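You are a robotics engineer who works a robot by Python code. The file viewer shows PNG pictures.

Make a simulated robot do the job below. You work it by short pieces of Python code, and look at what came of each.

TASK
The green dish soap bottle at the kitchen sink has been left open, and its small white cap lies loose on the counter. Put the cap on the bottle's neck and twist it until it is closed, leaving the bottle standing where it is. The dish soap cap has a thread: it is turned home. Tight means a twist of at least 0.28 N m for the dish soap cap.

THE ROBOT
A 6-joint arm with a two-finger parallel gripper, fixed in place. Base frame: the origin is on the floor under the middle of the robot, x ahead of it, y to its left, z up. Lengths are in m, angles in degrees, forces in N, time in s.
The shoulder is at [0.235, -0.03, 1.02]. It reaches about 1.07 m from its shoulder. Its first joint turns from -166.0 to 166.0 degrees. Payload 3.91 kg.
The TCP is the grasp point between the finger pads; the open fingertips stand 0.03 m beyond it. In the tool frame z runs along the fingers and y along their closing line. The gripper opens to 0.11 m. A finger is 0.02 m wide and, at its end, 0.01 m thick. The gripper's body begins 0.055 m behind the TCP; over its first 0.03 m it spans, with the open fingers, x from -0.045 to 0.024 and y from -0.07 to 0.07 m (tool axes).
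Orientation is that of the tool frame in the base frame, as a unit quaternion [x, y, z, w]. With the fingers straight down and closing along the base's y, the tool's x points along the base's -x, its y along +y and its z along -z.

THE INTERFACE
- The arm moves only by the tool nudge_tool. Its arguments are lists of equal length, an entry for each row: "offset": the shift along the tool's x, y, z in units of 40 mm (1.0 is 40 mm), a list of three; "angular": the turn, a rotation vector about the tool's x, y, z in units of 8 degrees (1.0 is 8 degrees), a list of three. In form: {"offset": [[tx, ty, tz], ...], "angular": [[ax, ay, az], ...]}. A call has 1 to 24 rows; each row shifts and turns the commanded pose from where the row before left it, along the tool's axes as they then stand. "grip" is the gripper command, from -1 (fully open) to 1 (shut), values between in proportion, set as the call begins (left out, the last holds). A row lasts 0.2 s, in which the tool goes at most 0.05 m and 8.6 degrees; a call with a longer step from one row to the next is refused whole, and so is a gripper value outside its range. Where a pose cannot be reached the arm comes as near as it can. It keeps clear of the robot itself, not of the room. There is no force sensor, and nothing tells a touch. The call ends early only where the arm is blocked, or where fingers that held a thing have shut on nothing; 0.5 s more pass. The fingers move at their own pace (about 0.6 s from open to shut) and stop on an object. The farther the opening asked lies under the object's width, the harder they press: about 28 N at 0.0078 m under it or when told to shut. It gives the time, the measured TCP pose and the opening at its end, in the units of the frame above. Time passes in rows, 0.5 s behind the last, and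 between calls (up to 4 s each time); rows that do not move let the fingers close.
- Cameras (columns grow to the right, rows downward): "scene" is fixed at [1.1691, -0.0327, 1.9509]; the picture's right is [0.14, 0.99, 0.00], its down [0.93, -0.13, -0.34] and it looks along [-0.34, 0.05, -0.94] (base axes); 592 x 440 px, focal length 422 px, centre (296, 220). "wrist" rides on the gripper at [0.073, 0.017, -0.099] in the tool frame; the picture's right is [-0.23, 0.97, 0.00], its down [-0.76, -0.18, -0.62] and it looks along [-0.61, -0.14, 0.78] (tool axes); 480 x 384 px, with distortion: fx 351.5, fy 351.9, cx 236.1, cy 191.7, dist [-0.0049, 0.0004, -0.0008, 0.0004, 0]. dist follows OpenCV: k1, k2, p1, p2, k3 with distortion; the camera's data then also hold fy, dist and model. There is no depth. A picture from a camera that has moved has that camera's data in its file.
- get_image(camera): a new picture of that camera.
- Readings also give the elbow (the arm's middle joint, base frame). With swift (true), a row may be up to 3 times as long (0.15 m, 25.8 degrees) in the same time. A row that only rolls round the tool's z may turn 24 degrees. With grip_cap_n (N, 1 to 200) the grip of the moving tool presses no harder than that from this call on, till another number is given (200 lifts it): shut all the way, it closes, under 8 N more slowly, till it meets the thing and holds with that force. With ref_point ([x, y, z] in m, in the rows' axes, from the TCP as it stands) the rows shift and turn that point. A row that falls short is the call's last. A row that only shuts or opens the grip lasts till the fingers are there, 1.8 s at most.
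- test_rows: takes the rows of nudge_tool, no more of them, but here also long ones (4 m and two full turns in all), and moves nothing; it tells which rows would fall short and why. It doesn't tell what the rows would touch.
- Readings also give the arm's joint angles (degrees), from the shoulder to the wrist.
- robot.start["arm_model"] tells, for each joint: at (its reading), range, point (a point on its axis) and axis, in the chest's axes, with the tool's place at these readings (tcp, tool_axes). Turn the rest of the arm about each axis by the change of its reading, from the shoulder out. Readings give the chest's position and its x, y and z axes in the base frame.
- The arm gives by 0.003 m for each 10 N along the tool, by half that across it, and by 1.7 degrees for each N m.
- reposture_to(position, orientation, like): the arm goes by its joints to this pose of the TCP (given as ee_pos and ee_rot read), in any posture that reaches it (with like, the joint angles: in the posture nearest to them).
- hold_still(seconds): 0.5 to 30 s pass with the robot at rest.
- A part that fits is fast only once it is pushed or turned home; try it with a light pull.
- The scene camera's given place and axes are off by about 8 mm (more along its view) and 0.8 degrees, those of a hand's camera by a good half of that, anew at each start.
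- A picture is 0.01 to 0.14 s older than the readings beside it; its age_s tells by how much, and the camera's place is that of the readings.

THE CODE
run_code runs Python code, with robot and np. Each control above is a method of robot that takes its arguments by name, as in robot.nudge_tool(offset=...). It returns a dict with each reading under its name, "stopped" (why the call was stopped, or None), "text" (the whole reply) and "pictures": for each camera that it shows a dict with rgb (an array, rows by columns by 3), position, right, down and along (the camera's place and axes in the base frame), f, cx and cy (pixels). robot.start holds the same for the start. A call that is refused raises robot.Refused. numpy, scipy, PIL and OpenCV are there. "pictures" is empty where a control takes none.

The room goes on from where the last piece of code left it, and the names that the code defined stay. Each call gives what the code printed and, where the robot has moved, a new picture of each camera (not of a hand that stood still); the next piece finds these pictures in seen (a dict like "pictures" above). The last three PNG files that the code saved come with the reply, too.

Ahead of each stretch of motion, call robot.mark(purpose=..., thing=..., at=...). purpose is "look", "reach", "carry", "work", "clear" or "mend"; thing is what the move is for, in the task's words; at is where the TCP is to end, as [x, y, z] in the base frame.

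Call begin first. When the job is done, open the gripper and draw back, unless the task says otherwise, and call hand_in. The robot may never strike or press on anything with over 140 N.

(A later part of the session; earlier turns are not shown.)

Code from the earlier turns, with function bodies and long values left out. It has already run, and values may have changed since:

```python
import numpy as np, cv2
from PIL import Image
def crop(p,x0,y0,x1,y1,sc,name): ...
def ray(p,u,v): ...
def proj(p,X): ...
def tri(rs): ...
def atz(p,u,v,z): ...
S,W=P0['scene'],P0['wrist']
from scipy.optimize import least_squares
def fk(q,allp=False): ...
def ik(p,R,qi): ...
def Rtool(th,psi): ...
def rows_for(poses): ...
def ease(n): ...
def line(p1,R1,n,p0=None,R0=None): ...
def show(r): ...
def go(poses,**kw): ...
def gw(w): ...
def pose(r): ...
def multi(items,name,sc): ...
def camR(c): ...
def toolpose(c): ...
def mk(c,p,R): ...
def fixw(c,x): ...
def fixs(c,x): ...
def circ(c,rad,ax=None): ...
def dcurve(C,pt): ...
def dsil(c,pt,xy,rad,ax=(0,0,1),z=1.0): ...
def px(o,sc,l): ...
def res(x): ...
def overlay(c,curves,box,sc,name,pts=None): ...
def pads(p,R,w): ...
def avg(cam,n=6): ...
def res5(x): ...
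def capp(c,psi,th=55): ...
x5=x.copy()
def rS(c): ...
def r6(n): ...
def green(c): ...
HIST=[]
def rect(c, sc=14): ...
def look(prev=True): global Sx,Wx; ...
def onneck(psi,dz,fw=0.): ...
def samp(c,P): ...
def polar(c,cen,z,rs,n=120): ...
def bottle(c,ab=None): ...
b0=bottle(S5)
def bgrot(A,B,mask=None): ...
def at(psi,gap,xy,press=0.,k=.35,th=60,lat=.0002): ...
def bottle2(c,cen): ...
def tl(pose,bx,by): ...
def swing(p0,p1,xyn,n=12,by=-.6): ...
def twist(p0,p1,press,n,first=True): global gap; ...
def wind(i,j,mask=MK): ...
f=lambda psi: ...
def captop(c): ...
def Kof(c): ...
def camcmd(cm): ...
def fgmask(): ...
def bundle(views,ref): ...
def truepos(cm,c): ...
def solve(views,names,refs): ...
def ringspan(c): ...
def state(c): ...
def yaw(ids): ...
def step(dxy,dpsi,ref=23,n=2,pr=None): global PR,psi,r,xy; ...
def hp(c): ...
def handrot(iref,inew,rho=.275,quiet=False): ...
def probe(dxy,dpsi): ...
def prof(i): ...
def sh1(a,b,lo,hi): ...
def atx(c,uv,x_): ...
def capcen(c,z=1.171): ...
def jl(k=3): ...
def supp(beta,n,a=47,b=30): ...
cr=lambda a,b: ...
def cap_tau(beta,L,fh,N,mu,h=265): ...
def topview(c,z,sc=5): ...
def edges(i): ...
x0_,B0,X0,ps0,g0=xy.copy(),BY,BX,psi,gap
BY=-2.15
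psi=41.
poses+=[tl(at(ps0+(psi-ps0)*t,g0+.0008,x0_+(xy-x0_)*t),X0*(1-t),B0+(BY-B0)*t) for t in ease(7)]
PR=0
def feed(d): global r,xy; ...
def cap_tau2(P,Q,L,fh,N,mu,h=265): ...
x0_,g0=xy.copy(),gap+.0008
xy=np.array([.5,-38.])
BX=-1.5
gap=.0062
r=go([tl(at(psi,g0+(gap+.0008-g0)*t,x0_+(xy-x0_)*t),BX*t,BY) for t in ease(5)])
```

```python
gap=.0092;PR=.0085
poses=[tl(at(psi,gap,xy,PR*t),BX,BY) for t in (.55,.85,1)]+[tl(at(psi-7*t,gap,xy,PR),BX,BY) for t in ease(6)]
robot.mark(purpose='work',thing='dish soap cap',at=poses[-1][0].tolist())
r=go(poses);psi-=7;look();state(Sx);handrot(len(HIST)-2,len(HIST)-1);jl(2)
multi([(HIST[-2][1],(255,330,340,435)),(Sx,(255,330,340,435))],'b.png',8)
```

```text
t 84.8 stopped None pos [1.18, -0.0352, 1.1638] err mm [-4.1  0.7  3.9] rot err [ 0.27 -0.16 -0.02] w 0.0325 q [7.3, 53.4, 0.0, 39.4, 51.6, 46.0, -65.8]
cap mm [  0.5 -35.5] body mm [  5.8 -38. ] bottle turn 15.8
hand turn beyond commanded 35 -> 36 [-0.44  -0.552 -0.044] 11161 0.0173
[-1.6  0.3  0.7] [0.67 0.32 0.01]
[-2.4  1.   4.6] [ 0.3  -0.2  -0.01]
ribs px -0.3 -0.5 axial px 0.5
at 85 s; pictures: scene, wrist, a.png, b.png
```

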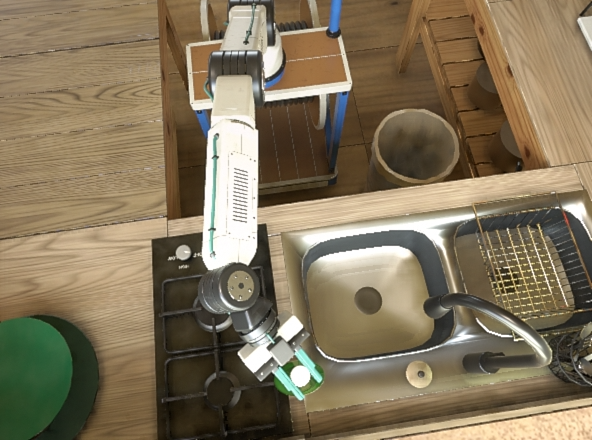

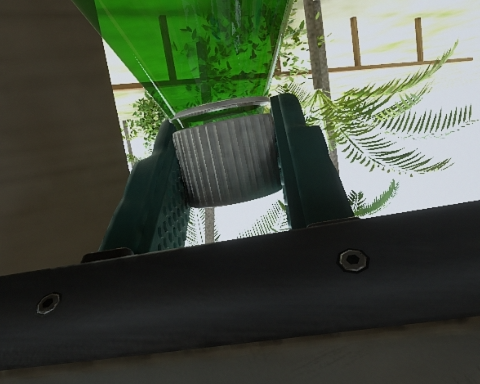

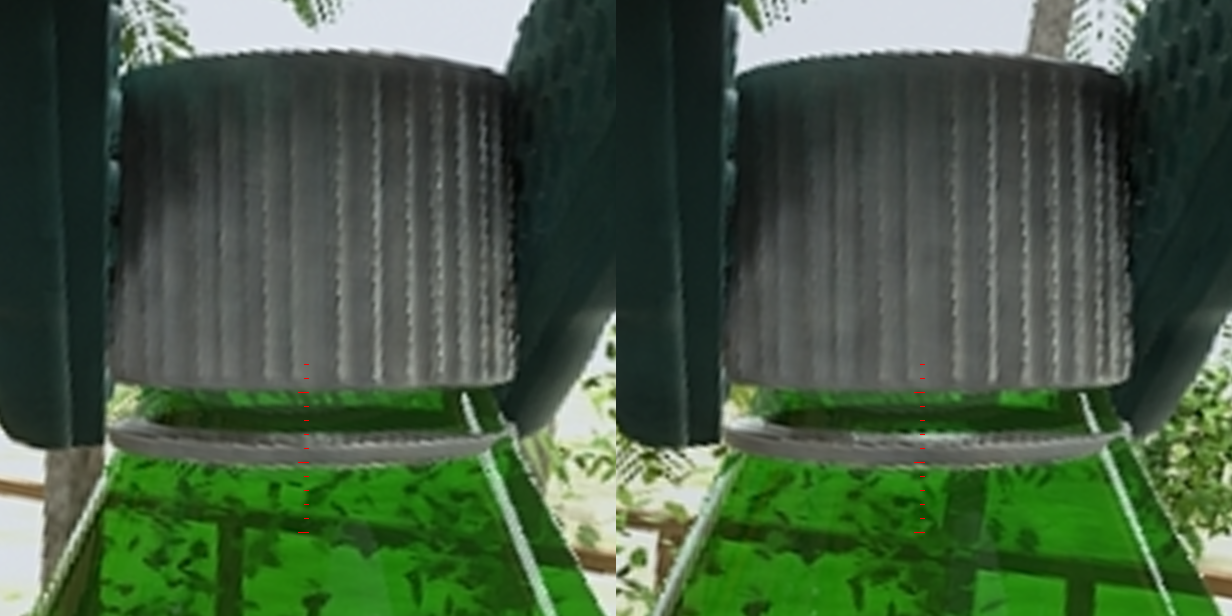

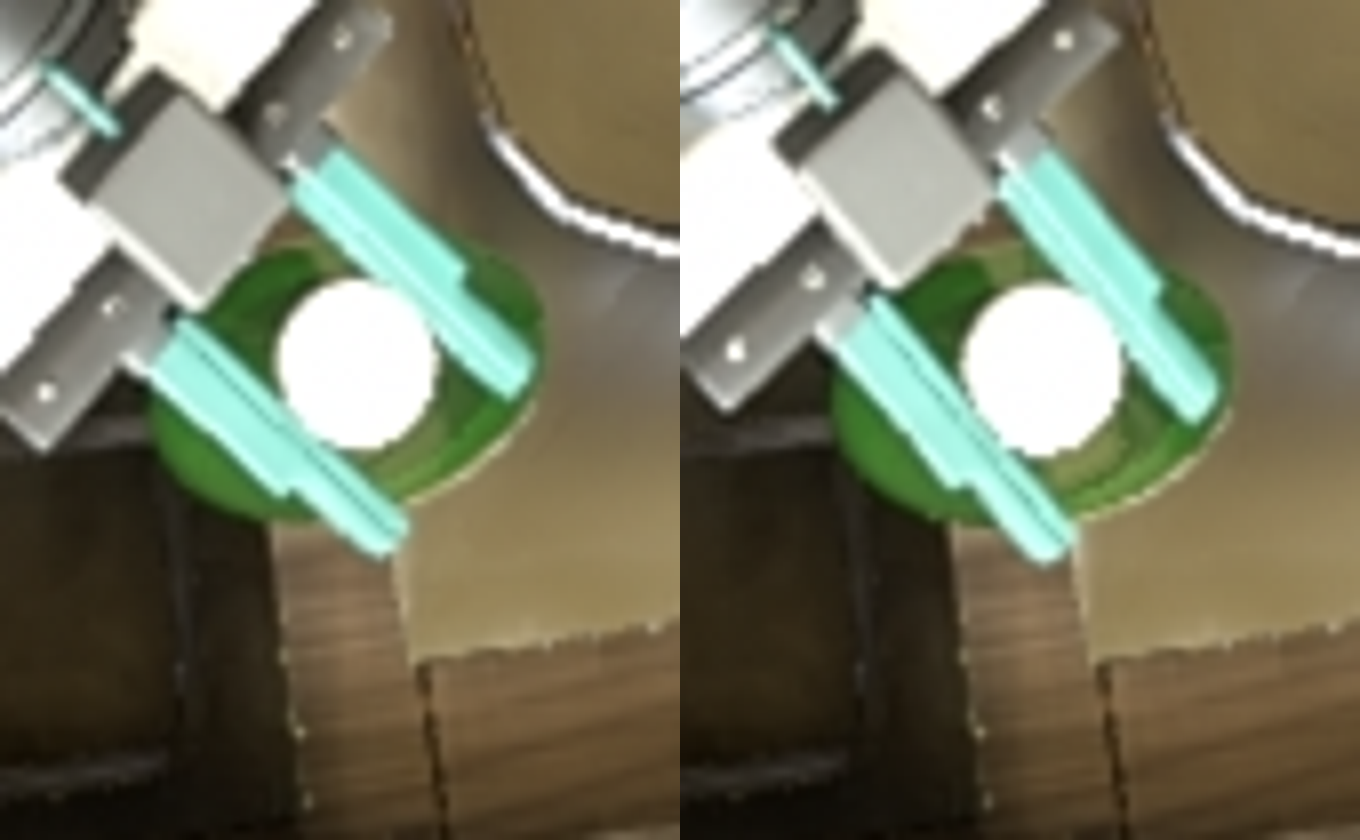

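```python
x0_,ps0=xy.copy(),psi;xy=np.array([-.5,-45.]);psi=42.;g0=gap-PR;gap=.0042
poses=[tl(at(ps0,g0+(gap+.0008-g0)*t+PR*(1-t),x0_,PR*(1-t)),BX,BY) for t in (.5,1)]
poses+=[tl(at(ps0+(psi-ps0)*t,gap+.0008,x0_+(xy-x0_)*t),BX,BY) for t in ease(5)]
robot.mark(purpose='work',thing='dish soap bottle',at=poses[-1][0].tolist())
r=go(poses);PR=0;look();state(Sx);handrot(35,len(HIST)-1);jl(1)
multi([(S,(235,330,330,435)),(Sx,(235,330,330,435))],'b.png',7)
```

```text
t 86.6 stopped None pos [1.1774, -0.0438, 1.166] err mm [-3.2  0.7  1.8] rot err [0.7  0.63 0.16] w 0.0325 q [9.2, 59.4, 0.0, 27.7, 52.3, 58.0, -66.9]
cap mm [ -3.  -42.5] body mm [  0.4 -42.7] bottle turn 19.3
hand turn beyond commanded 35 -> 37 [0.027 0.313 0.007] 15459 0.0148
[-2.7  1.   0.9] [0.72 0.67 0.07]
ribs px -0.9 -1.0 axial px 2.5
at 87 s; pictures: scene, wrist, a.png, b.png
```

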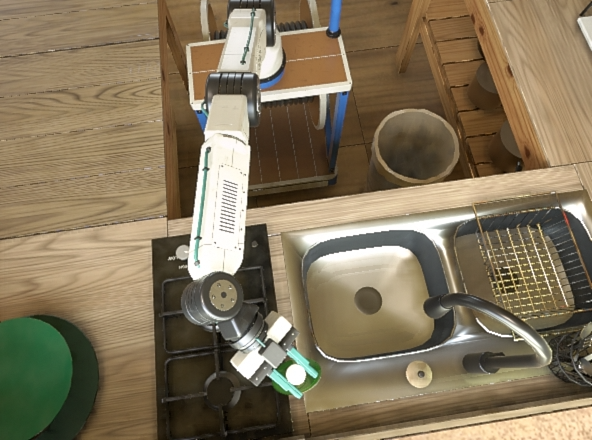

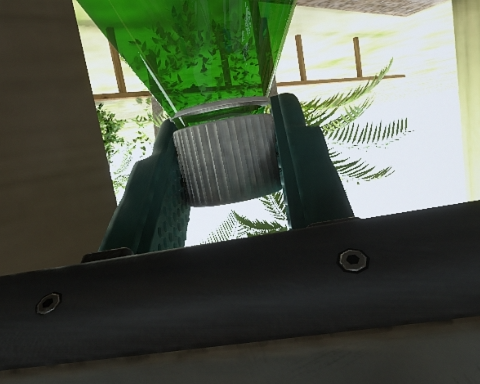

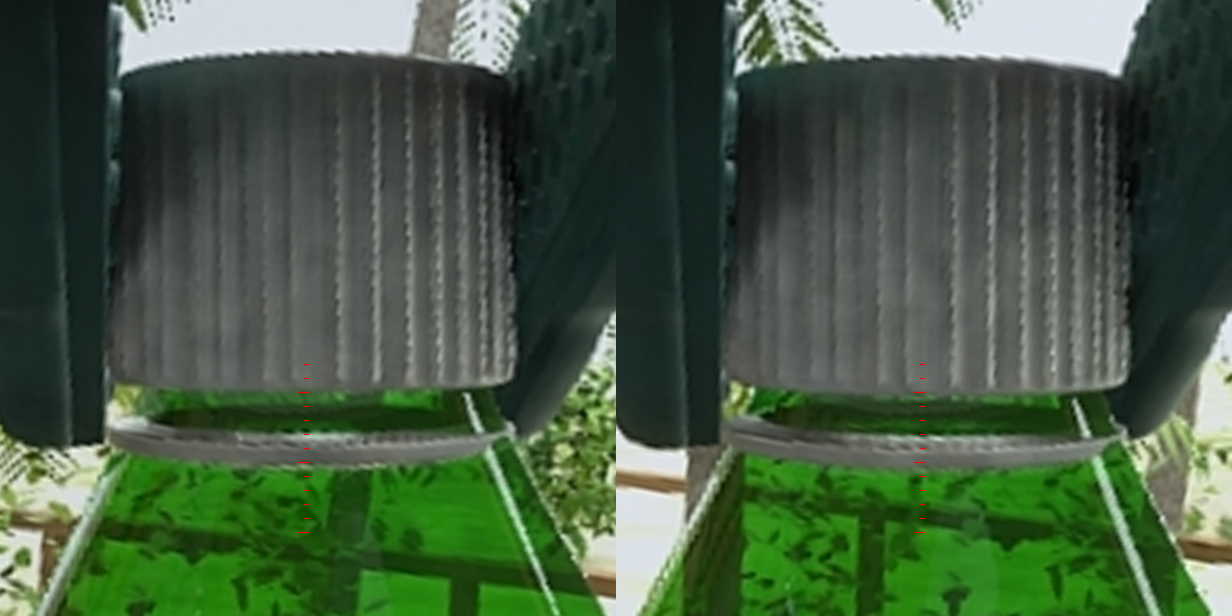

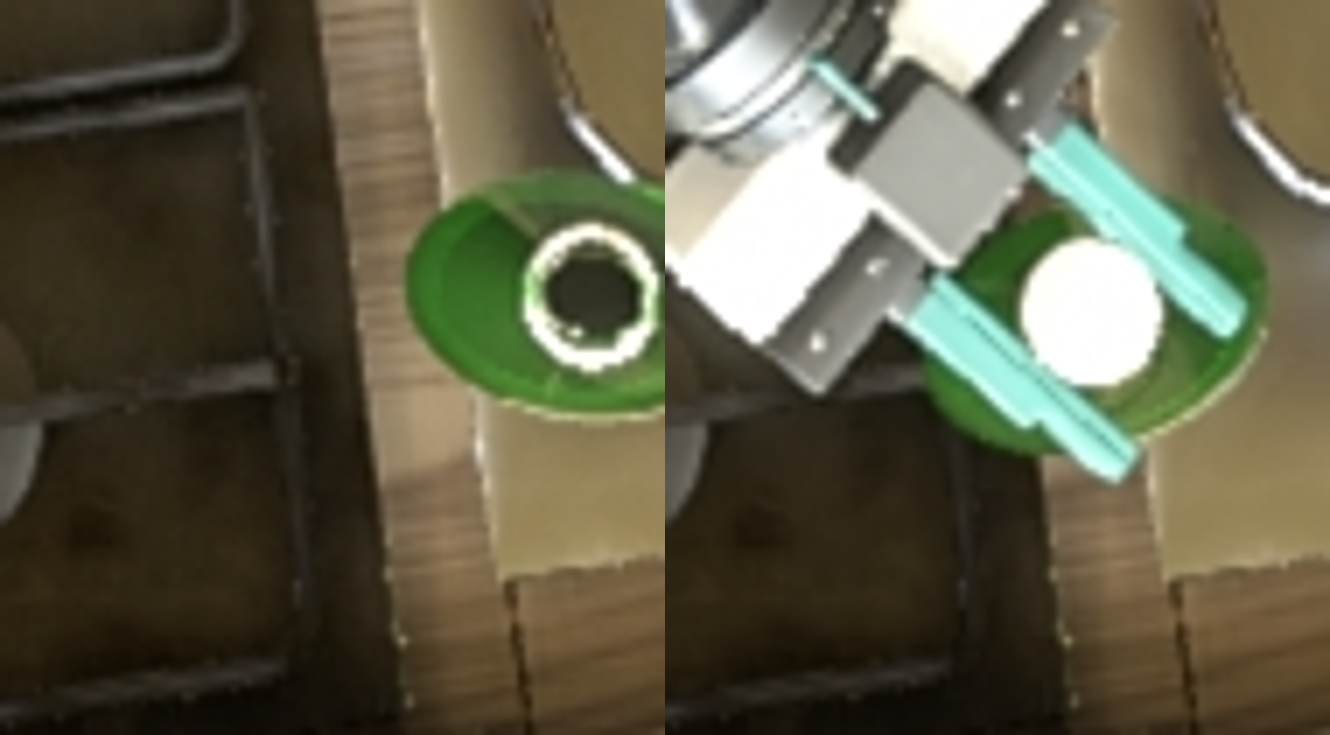

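```python
x0_=xy.copy();xy=np.array([-.5,-42.]);gap=.0043;PR=.008
poses=[tl(at(psi,gap,x0_+(xy-x0_)*t,PR*t),BX,BY) for t in (.3,.6,.85,1)]+[tl(at(psi-12*t,gap,xy,PR),BX,BY) for t in ease(8)]
robot.mark(purpose='work',thing='dish soap cap',at=poses[-1][0].tolist())
r=go(poses);psi-=12;look();state(Sx);handrot(len(HIST)-2,len(HIST)-1);jl(2)
multi([(HIST[-2][1],(255,330,340,435)),(Sx,(255,330,340,435))],'b.png',8)
```

```text
t 89.3 stopped None pos [1.1797, -0.0376, 1.1643] err mm [-3.3  2.5  8.8] rot err [-0.13 -0.18  0.49] w 0.0325 q [6.9, 51.4, 0.0, 43.1, 50.5, 41.9, -64.2]
cap mm [ -1.  -37.8] body mm [  4.8 -39.7] bottle turn 15.8
hand turn beyond commanded 37 -> 38 [-0.881 -0.876  0.507] 7857 0.0243
[-2.7  1.   0.9] [0.72 0.67 0.07]
[-2.6  2.   8.6] [-0.06 -0.1   0.5 ]
ribs px -0.2 -0.6 axial px -1.2
at 89 s; pictures: scene, wrist, a.png, b.png
```

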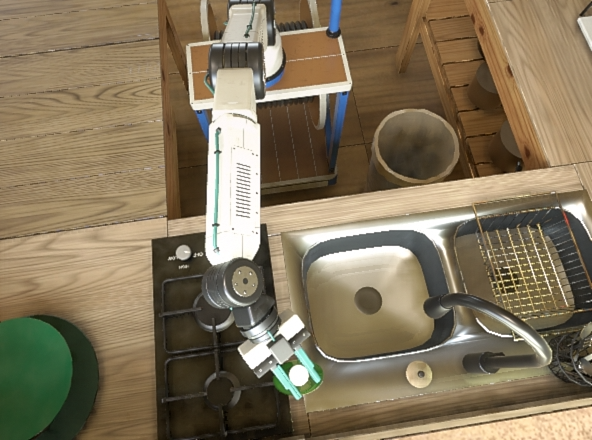

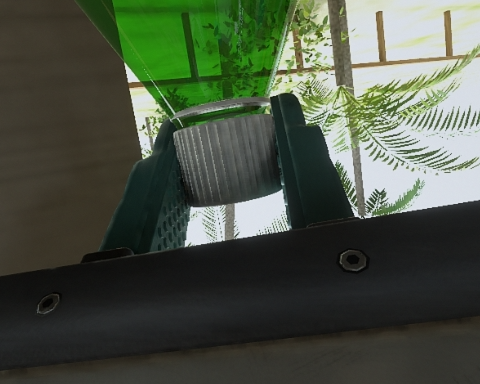

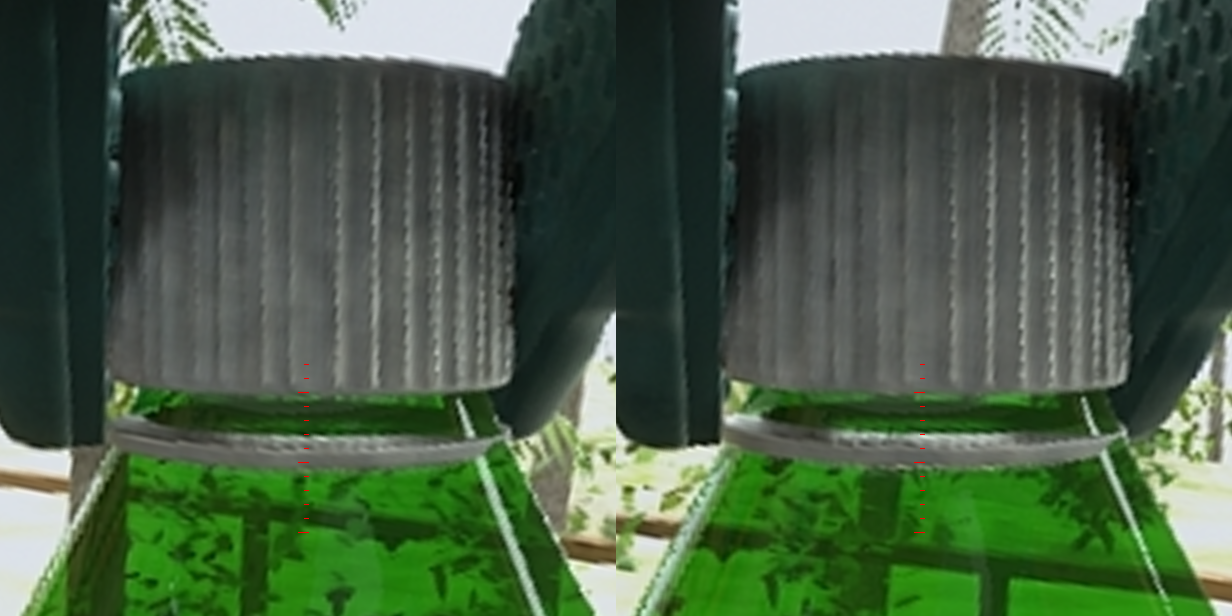

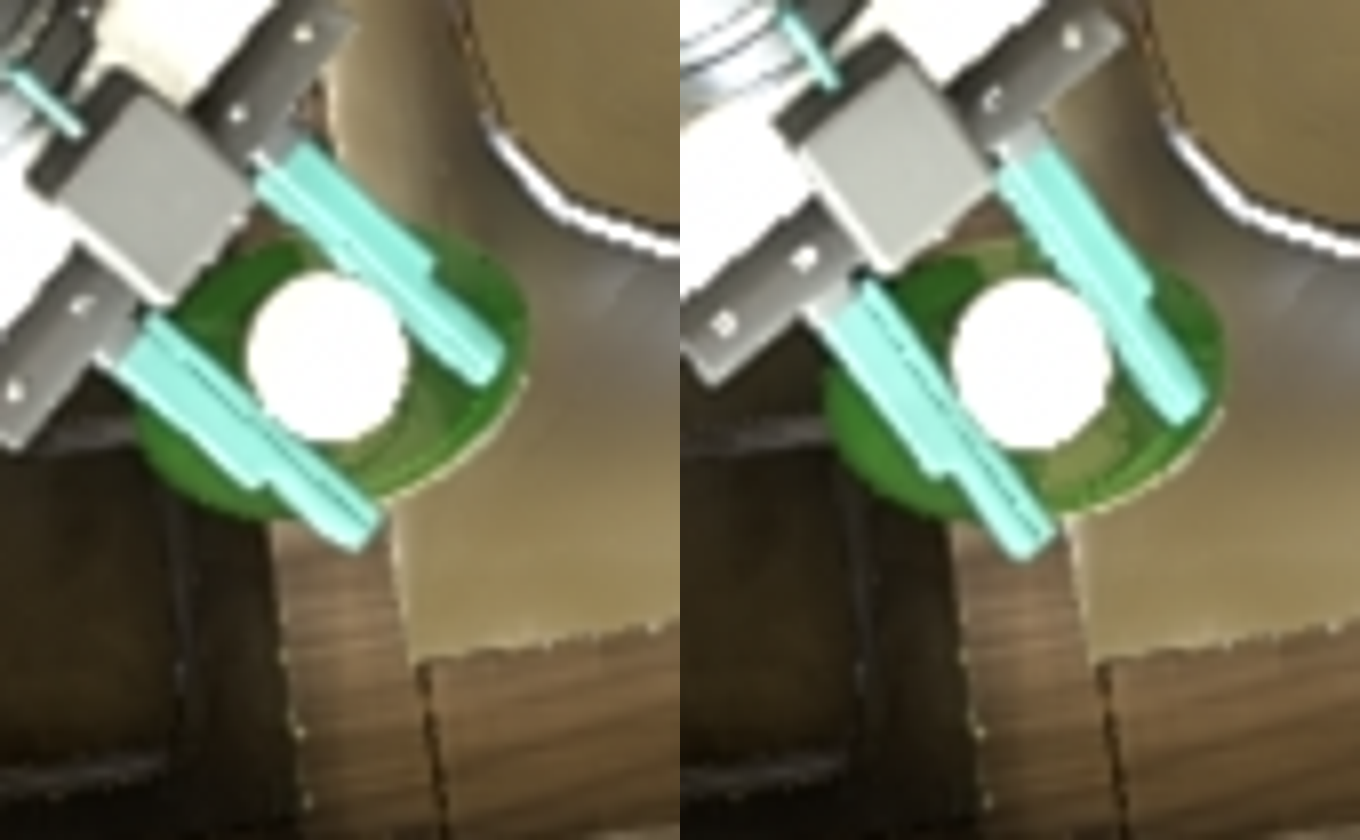

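```python
X0,B0=BX,BY;BX-=.4;BY+=.3
poses=[tl(at(psi-4*t,gap,xy,PR),X0+(BX-X0)*t,B0+(BY-B0)*t) for t in ease(5)]
r=go(poses);psi-=4;look();state(Sx);handrot(len(HIST)-2,len(HIST)-1);handrot(36,len(HIST)-1);jl(2)
multi([(HIST[-2][1],(255,330,340,435)),(Sx,(255,330,340,435))],'b.png',8)
```

```text
t 90.4 stopped None pos [1.1794, -0.0379, 1.1647] err mm [-3.7  2.4  9.2] rot err [ 0.38 -0.47  0.63] w 0.0325 q [6.2, 49.7, 0.0, 46.4, 49.1, 37.2, -61.5]
cap mm [ -0.7 -38.5] body mm [  6.7 -40.7] bottle turn 15.3
hand turn beyond commanded 38 -> 39 [ 0.488 -0.418  0.068] 20714 0.0163
hand turn beyond commanded 36 -> 39 [ 0.108 -0.401  0.633] 14035 0.0191
[-2.6  2.   8.6] [-0.06 -0.1   0.5 ]
[-2.6  1.7  7.9] [ 0.41 -0.44  0.47]
ribs px -0.4 -0.4 axial px -0.3
at 90 s; pictures: scene, wrist, a.png, b.png
```

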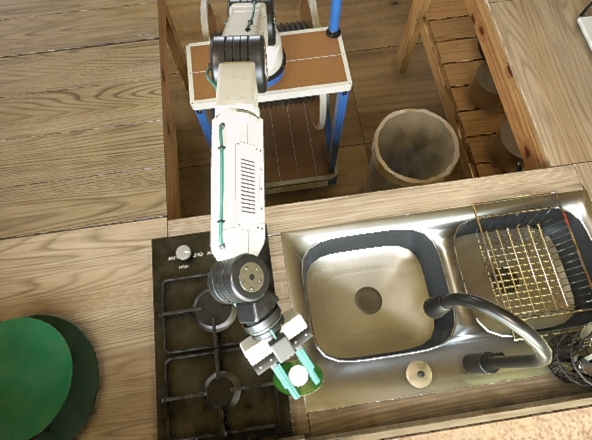

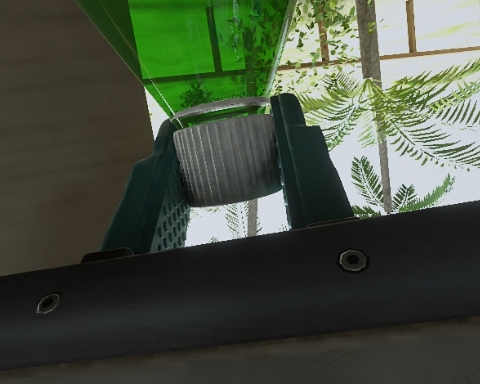

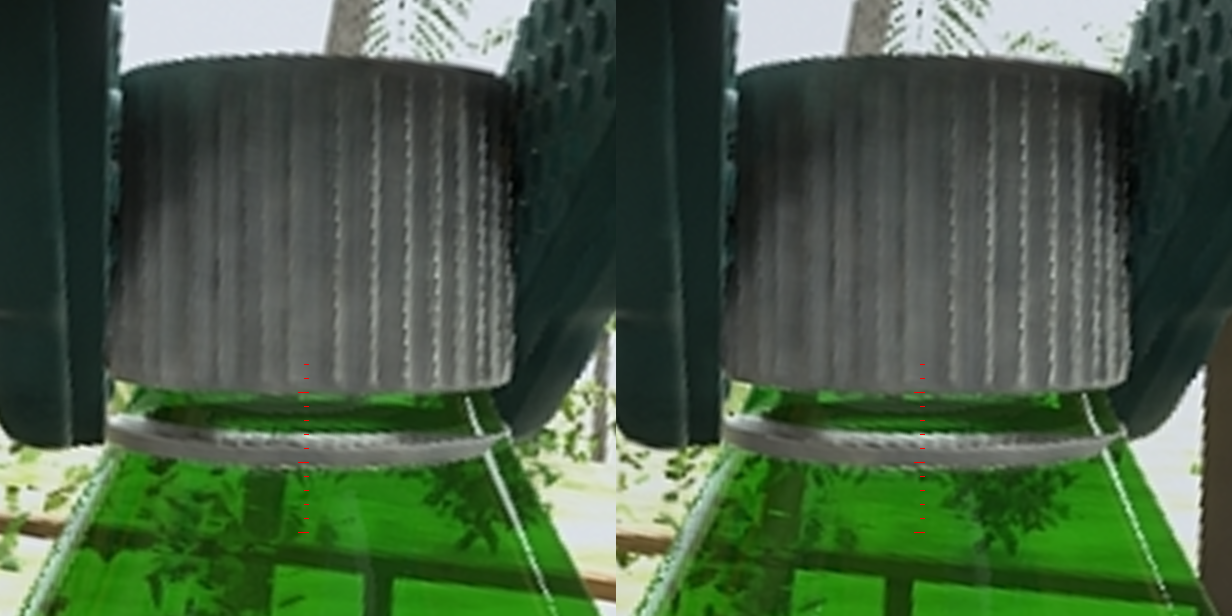

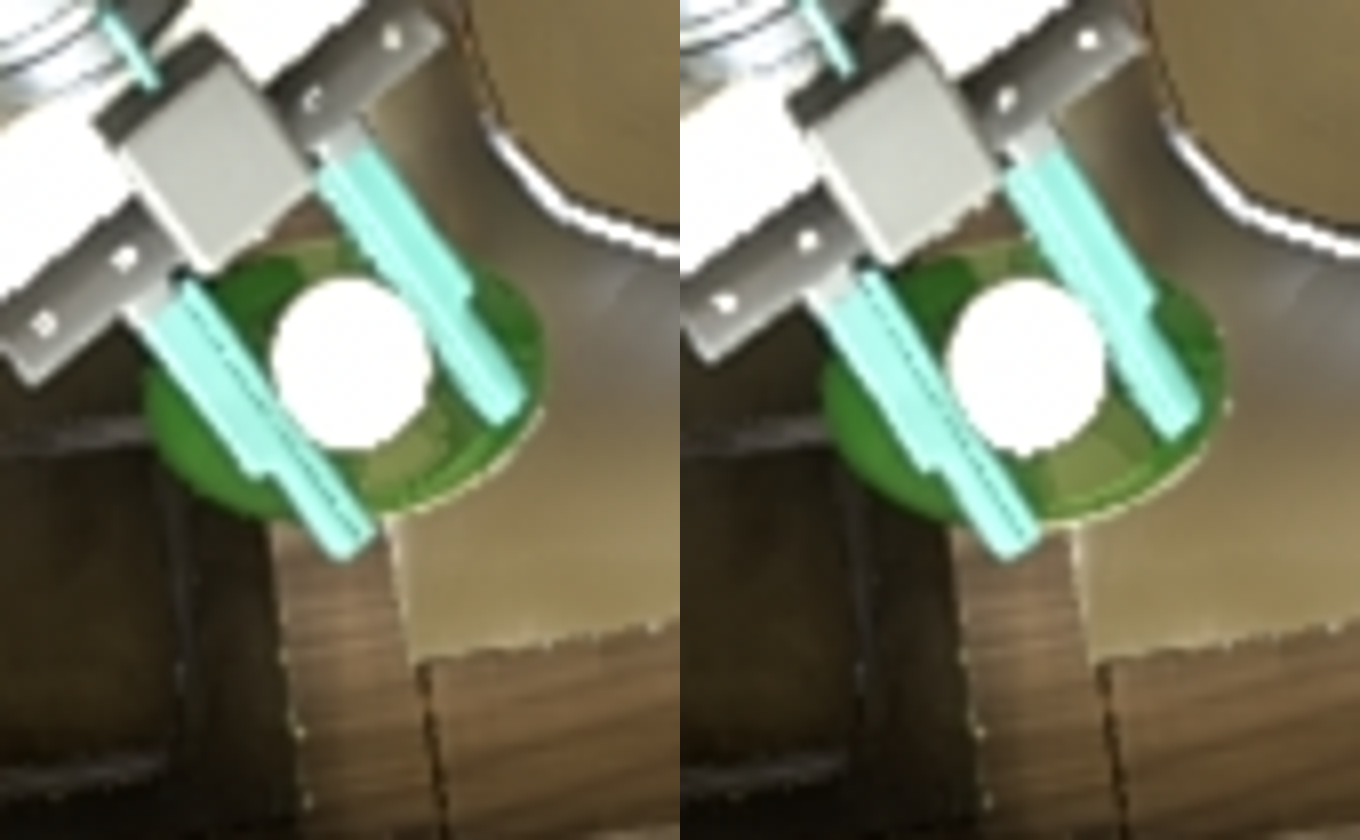

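```python
poses=[tl(at(psi-6*t,gap-.0001*t,xy,PR),BX,BY) for t in ease(6)];gap-=.0001
r=go(poses);psi-=6;look();state(Sx);handrot(len(HIST)-2,len(HIST)-1);handrot(36,len(HIST)-1);jl(2)
multi([(HIST[-2][1],(255,330,340,435)),(Sx,(255,330,340,435))],'b.png',8)
```

```text
t 91.9 stopped None pos [1.1801, -0.0381, 1.1674] err mm [-3.1  2.5 12. ] rot err [ 0.08 -0.71  0.26] w 0.0325 q [4.9, 47.7, 0.0, 50.0, 44.8, 30.3, -55.2]
cap mm [  0.3 -38.5] body mm [  6.4 -40.5] bottle turn 3.0
hand turn beyond commanded 39 -> 40 [-0.314 -0.228 -0.295] 17405 0.0201
hand turn beyond commanded 36 -> 40 [-0.308 -0.72   0.365] 8249 0.0311
[-2.6  1.7  7.9] [ 0.41 -0.44  0.47]
[-1.8  2.5  9.8] [ 0.15 -0.82  0.28]
ribs px -0.7 -0.7 axial px 0.9
at 92 s; pictures: scene, wrist, a.png, b.png
```

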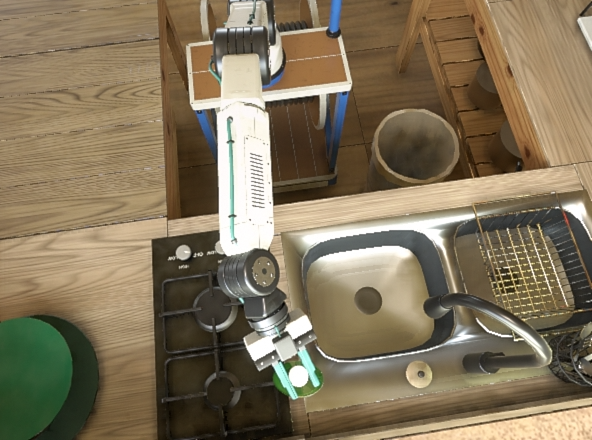

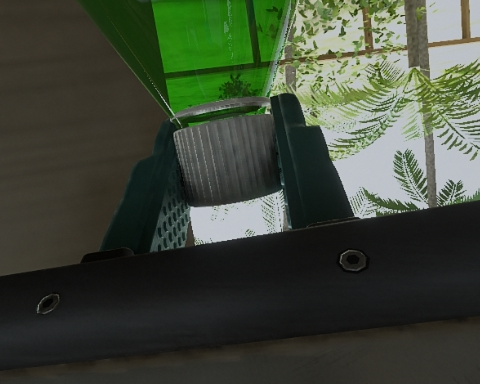

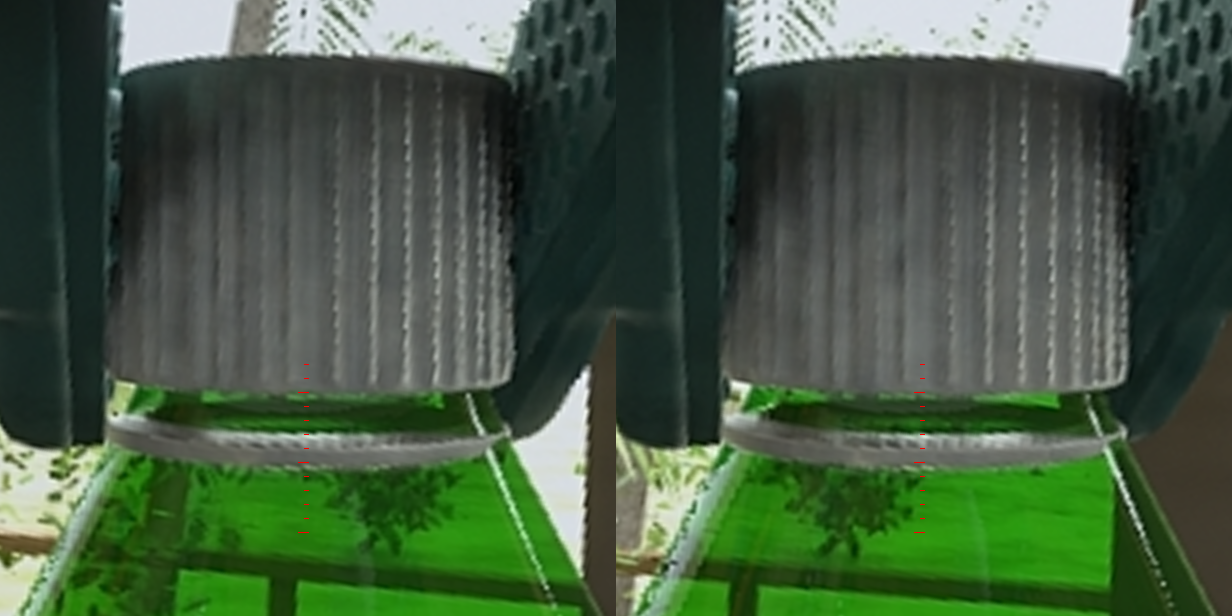

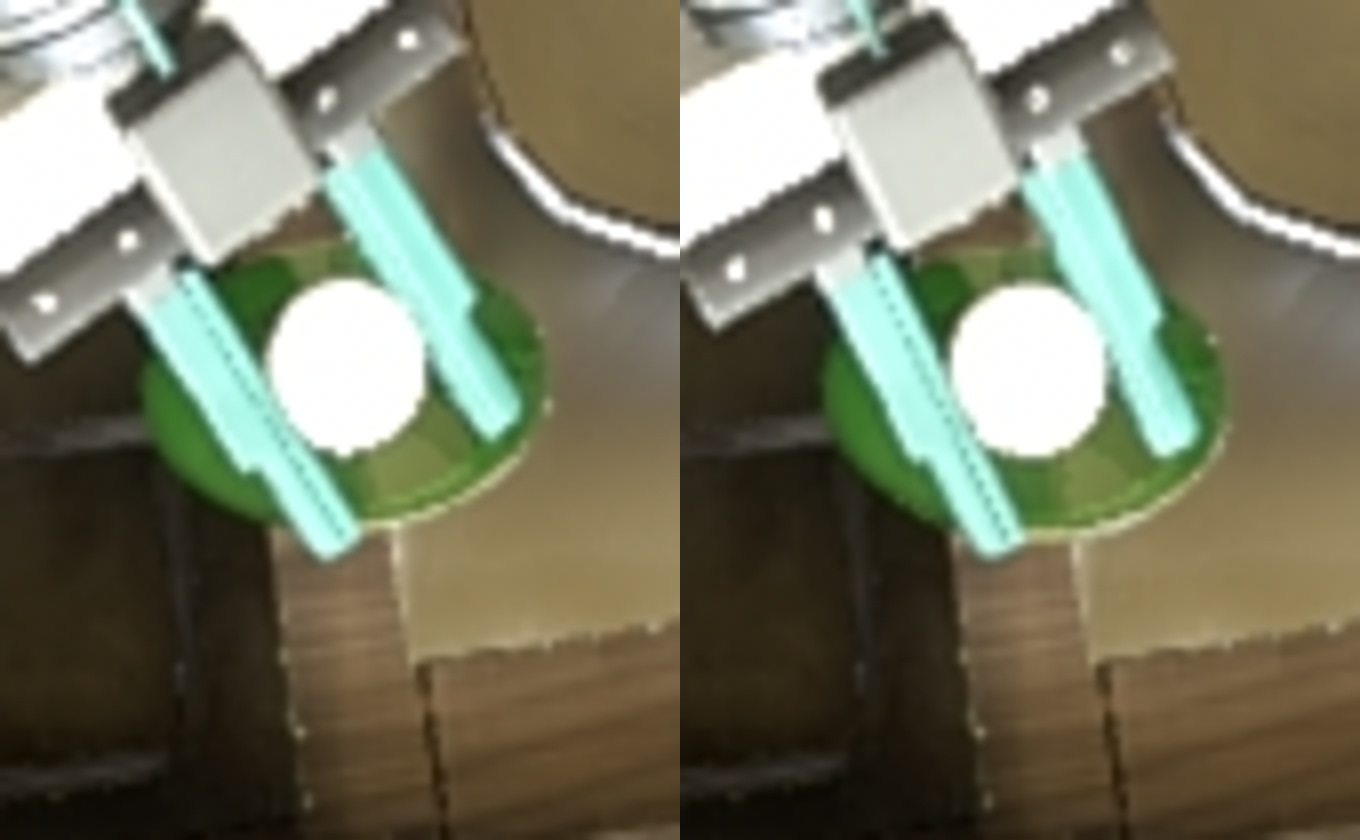

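```python
def edgepts(c,cen):
    rs=np.arange(.062,.022,-.0002);A,P,I=polar(c,cen,1.06,rs,240)
    gness=(I[...,1]-np.maximum(I[...,0],I[...,2]));E=[]
    for i in range(len(A)):
        j=np.argmax((gness[i]/(I[i,:,1]+1)>.16)&(I[i,:,2]<90))
        if j<12 or j>len(rs)-20: continue
        seg=I[i,j-12:j+20]
        if ((seg[:,2]>95)&(seg[:,1]>seg[:,0]+15)&(seg[:,2]>seg[:,0]-5)).any() or seg[:,2].max()>200: continue
        ins=gness[i,j+12:j+20].mean();out=gness[i,j-12:j-8].mean();k=j-12+np.argmax(gness[i,j-12:j+20]>(ins+out)/2)
        if ins-out>15:E.append(P[i,k,:2])
    return np.array(E)
def efit(E,cen,a0,ab=None):
    def f_(v):
        a,b=ab if ab is not None else v[3:5];d=E-v[:2];c_,s_=np.cos(v[2]),np.sin(v[2]);return (np.hypot(d@[c_,s_]/b,d@[-s_,c_]/a)-1)*38
    z=least_squares(f_,[*cen,a0]+([] if ab is not None else [.049,.031]),loss='soft_l1',f_scale=.3,x_scale='jac');return z.x,np.median(abs(z.fun))
e0,_=efit(edgepts(S,b0[:2]),b0[:2],b0[2]);print(e0)
tiles=[]
for i in [14,15,17]+[22,23,29]+list(range(30,len(HIST))):
    cm,c,w=HIST[i];ps=np.degrees(np.arctan2(cm['R'][0,1]*-1,cm['R'][1,1]));cen=capcen(c)+([.004,-.001] if i>=30 else [0,0])
    E=edgepts(c,cen);v,e=efit(E,cen,e0[2]+np.radians(ps-19),e0[3:5]);tu=np.degrees(v[2]-e0[2])
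    print(i,'psi',round(ps,1),'turn',round(tu,1),'rel',round(ps-tu,1),'body',((v[:2]-e0[:2])*1000).round(1),len(E),round(e,2))
Image.fromarray(np.vstack([np.hstack([cv2.resize(HIST[i][2]['rgb'][0:130,85:315],None,fx=3,fy=3,interpolation=cv2.INTER_CUBIC) for i in row]) for row in ((22,40),(32,39),(31,38))])).save('a.png')
Image.fromarray(np.vstack([rect(HIST[i][2])[380:480] for i in (22,32,36,37,38,39,40)])).resize((1232,1400)).save('b.png')
```

```text
[ 1.1797  0.0004 -0.2324  0.0488  0.0311]
14 psi -37.0 turn -61.3 rel 24.3 body [-4.7  1.3] 132 0.39
15 psi 42.0 turn 20.3 rel 21.7 body [ 1.6 -0. ] 104 0.45
17 psi 22.0 turn -0.3 rel 22.3 body [0.1 2.5] 99 0.18
22 psi 20.0 turn -0.4 rel 20.4 body [-2.3  3. ] 112 0.21
23 psi 10.0 turn -9.3 rel 19.3 body [-1.5  2.9] 120 0.31
29 psi 4.5 turn -14.5 rel 19.0 body [0.8 2.9] 118 0.32
30 psi 38.0 turn 18.9 rel 19.0 body [  2.3 -20.3] 123 0.33
31 psi 30.0 turn 11.0 rel 19.0 body [  1.5 -21.4] 126 0.24
32 psi 23.0 turn 4.5 rel 18.5 body [  4.2 -23.1] 132 0.29
33 psi 41.0 turn 21.7 rel 19.3 body [  2.5 -28.6] 132 0.42
34 psi 41.0 turn 21.4 rel 19.6 body [  3.2 -34.9] 136 0.63
35 psi 41.0 turn 22.4 rel 18.6 body [  3.7 -40. ] 134 0.7
36 psi 34.0 turn 14.1 rel 19.9 body [  6.  -39.4] 128 0.73
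37 psi 42.0 turn 21.6 rel 20.4 body [  1.9 -43.7] 151 0.81
38 psi 30.0 turn 14.6 rel 15.4 body [  5.3 -40.8] 134 0.74
39 psi 26.0 turn 10.8 rel 15.2 body [  6.4 -41.2] 126 0.7
40 psi 20.0 turn 5.9 rel 14.0 body [  7.8 -41.3] 116 0.69
at 92 s; pictures: a.png, b.png
```

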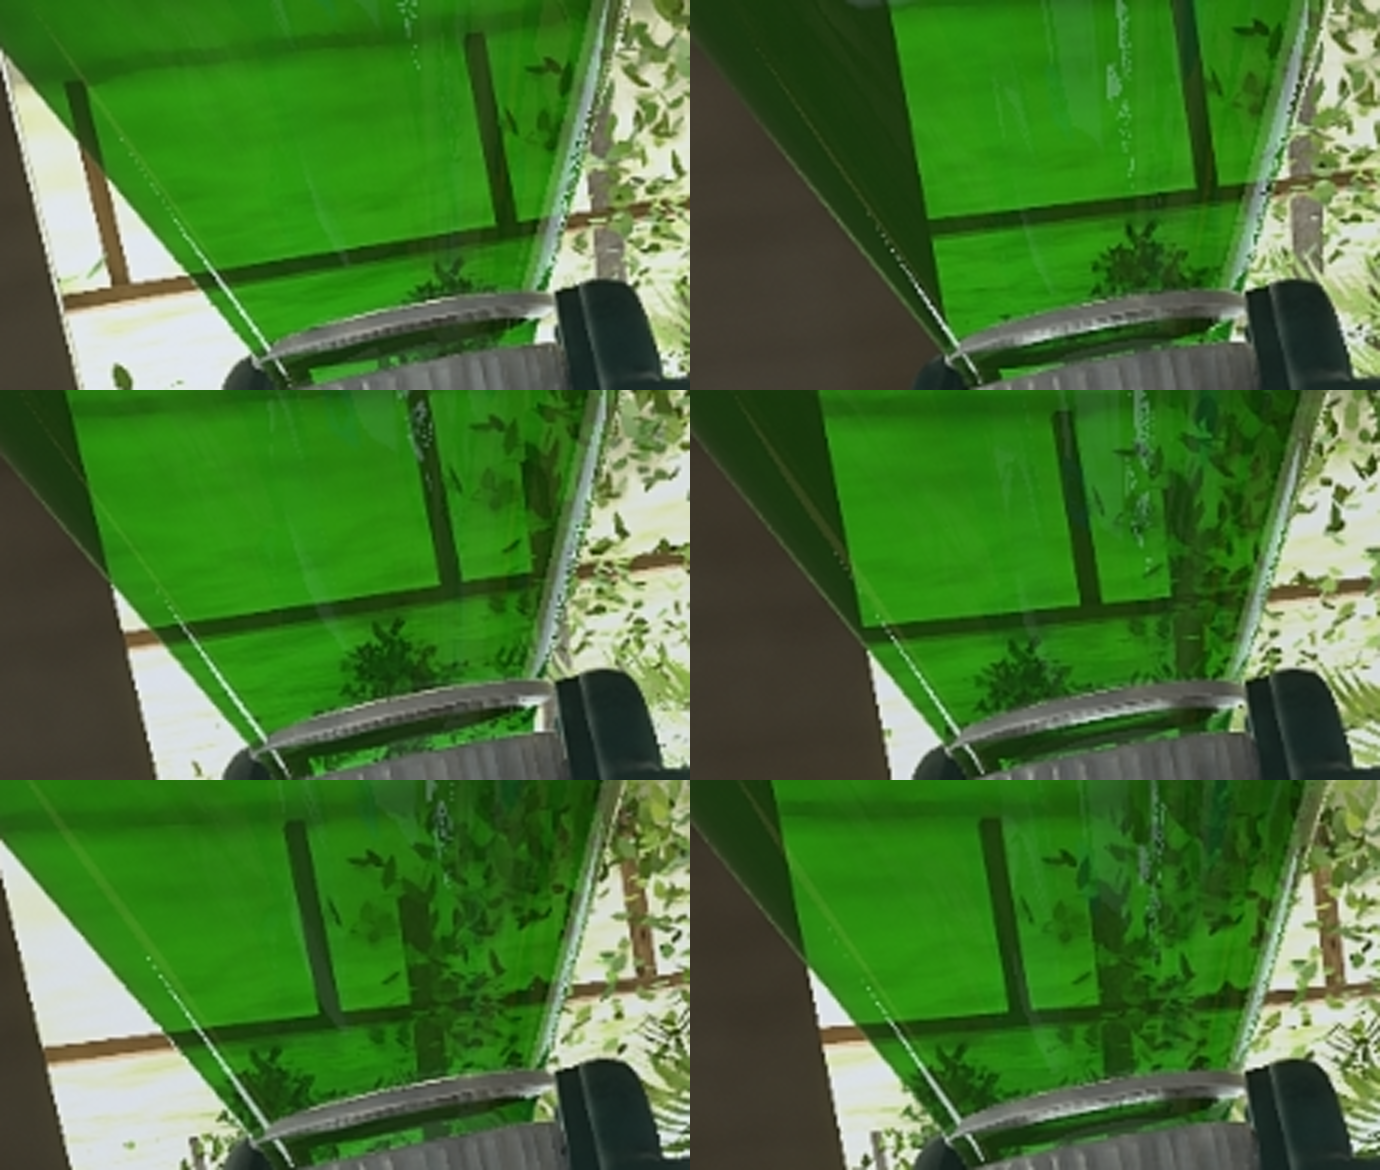

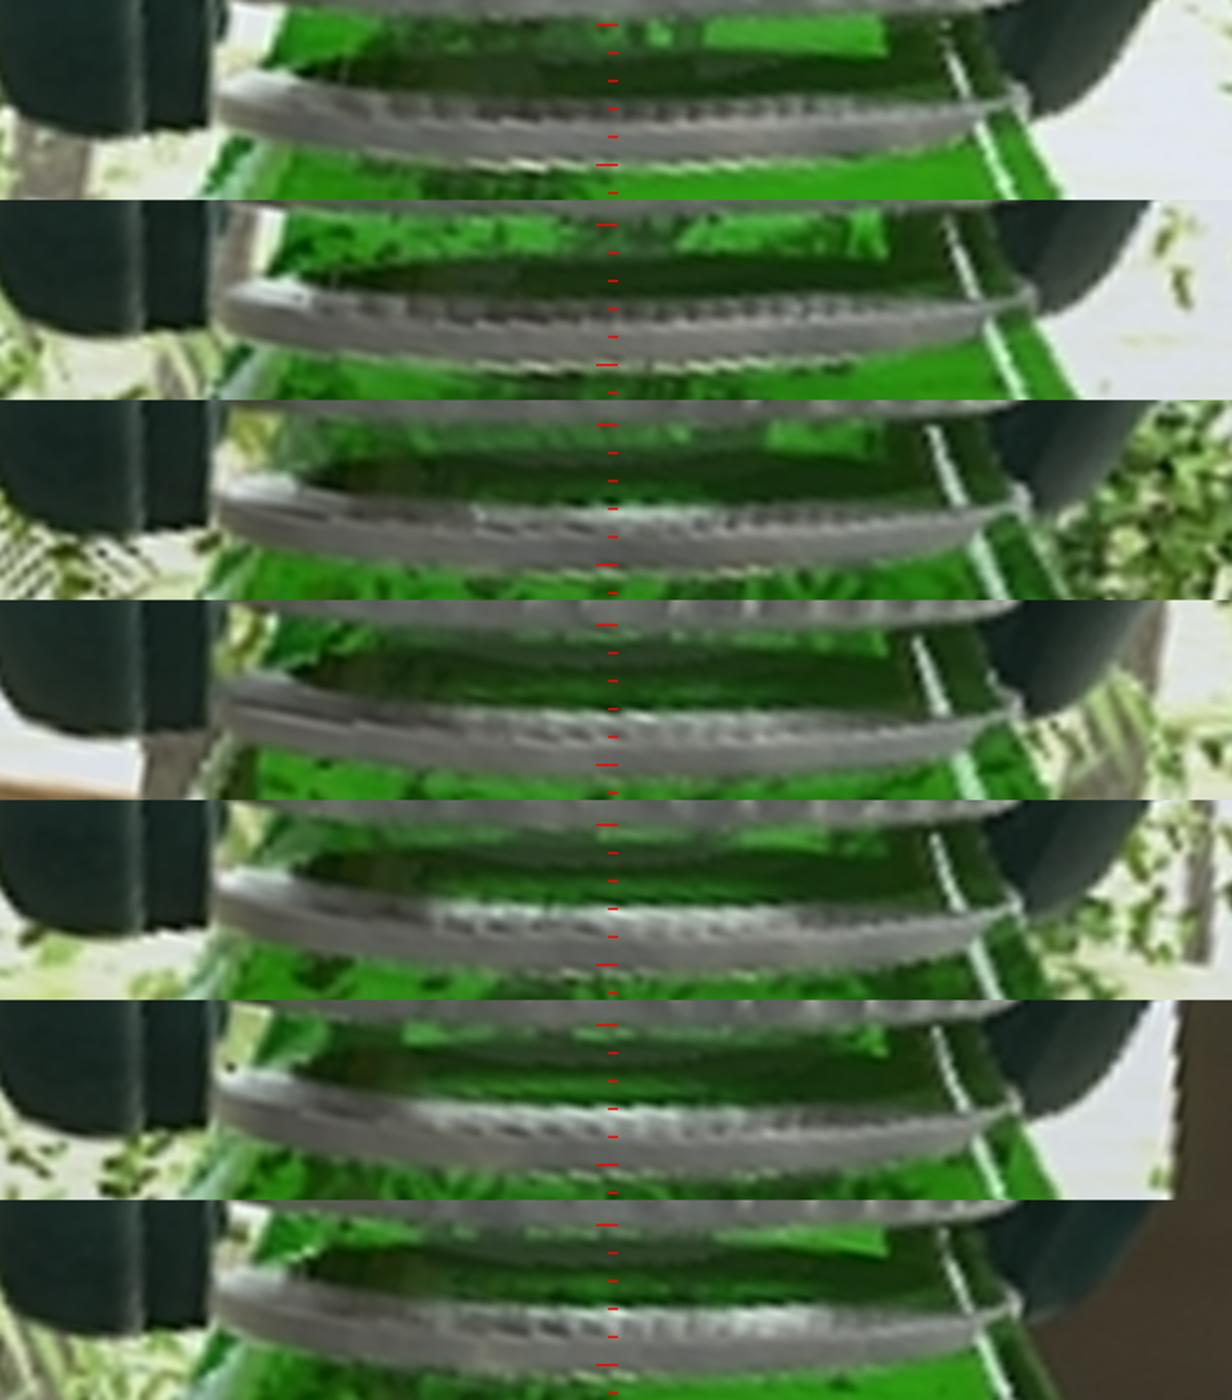

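```python
x0_,ps0,X0,B0,g0=xy.copy(),psi,BX,BY,gap
psi=47.;xy=np.array([-7.,-40.5]);BX=-2.6;BY=-1.0
poses=[tl(at(ps0,g0,x0_+[0,1.5*(1-t)],PR*t),X0,B0-.4*(1-t)) for t in (.55,.1)]+[tl(at(ps0,g0+.0025,x0_+[0,4]),X0,B0-.4)]
for t in ease(9):
    p_=x0_+[0,4]+(xy-x0_-[0,4])*t+[0,3*np.sin(np.pi*t)]
    poses.append(tl(at(ps0+(psi-ps0)*min(1,t*1.2),g0+.0012+.0018*min(1,(1-t)*4),p_),X0+(BX-X0)*t,B0-.4+(BY-B0+.4)*t))
print(ik(*poses[-1],r['joint angles']),ik(*tl(at(psi,gap,xy,.008),BX,BY),r['joint angles']))
o,a=rows_for(poses);t=robot.test_rows(offset=o,angular=a)['text'];print(t)
if 'every row' in t:
    robot.mark(purpose='work',thing='dish soap bottle',at=poses[-1][0].tolist())
    r=go(poses);PR=0;look()
def state(c):
    cm=HIST[-1][0];ps=np.degrees(np.arctan2(-cm['R'][0,1],cm['R'][1,1]));cc=capcen(c);cen=cc+[.002,0]
    v,e=efit(edgepts(c,cen),cen,e0[2]+np.radians(ps-12),e0[3:5]);tu=(np.degrees(v[2]-e0[2])+90)%180-90
    print('cap',((cc-x5[7:9])*1000).round(1),'body',((v[:2]-e0[:2])*1000).round(1),'turn',round(tu,1),'rel',round(ps-tu,1),round(e,2))
state(Sx);jl(1);multi([(HIST[-2][1],(255,330,340,435)),(Sx,(255,330,340,435))],'b.png',8)
```

```text
(array([  9.3896,  67.5978,   0.    ,  10.9939,  49.1688,  67.653 ,
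       -63.025 ]), np.float64(0.01865549367832659)) (array([  9.2306,  65.6232,   0.    ,  16.1678,  50.1508,  65.4989,
       -65.5701]), np.float64(2.6424423807370196e-14))
every row is in reach
t 94.8 stopped None pos [1.1717, -0.039, 1.1651] err mm [-2.4  1.   0.5] rot err [ 0.26  0.03 -0.03] w 0.0325 q [9.4, 64.8, 0.0, 16.6, 50.4, 66.0, -65.4]
cap [ -7.9 -39.1] body [ -4.2 -42.2] turn 30.9 rel 16.1 0.87
[-1.6  0.9  0.1] [0.28 0.   0.16]
ribs px -0.1 0.1 axial px 0.8
at 95 s; pictures: scene, wrist, a.png, b.png
```

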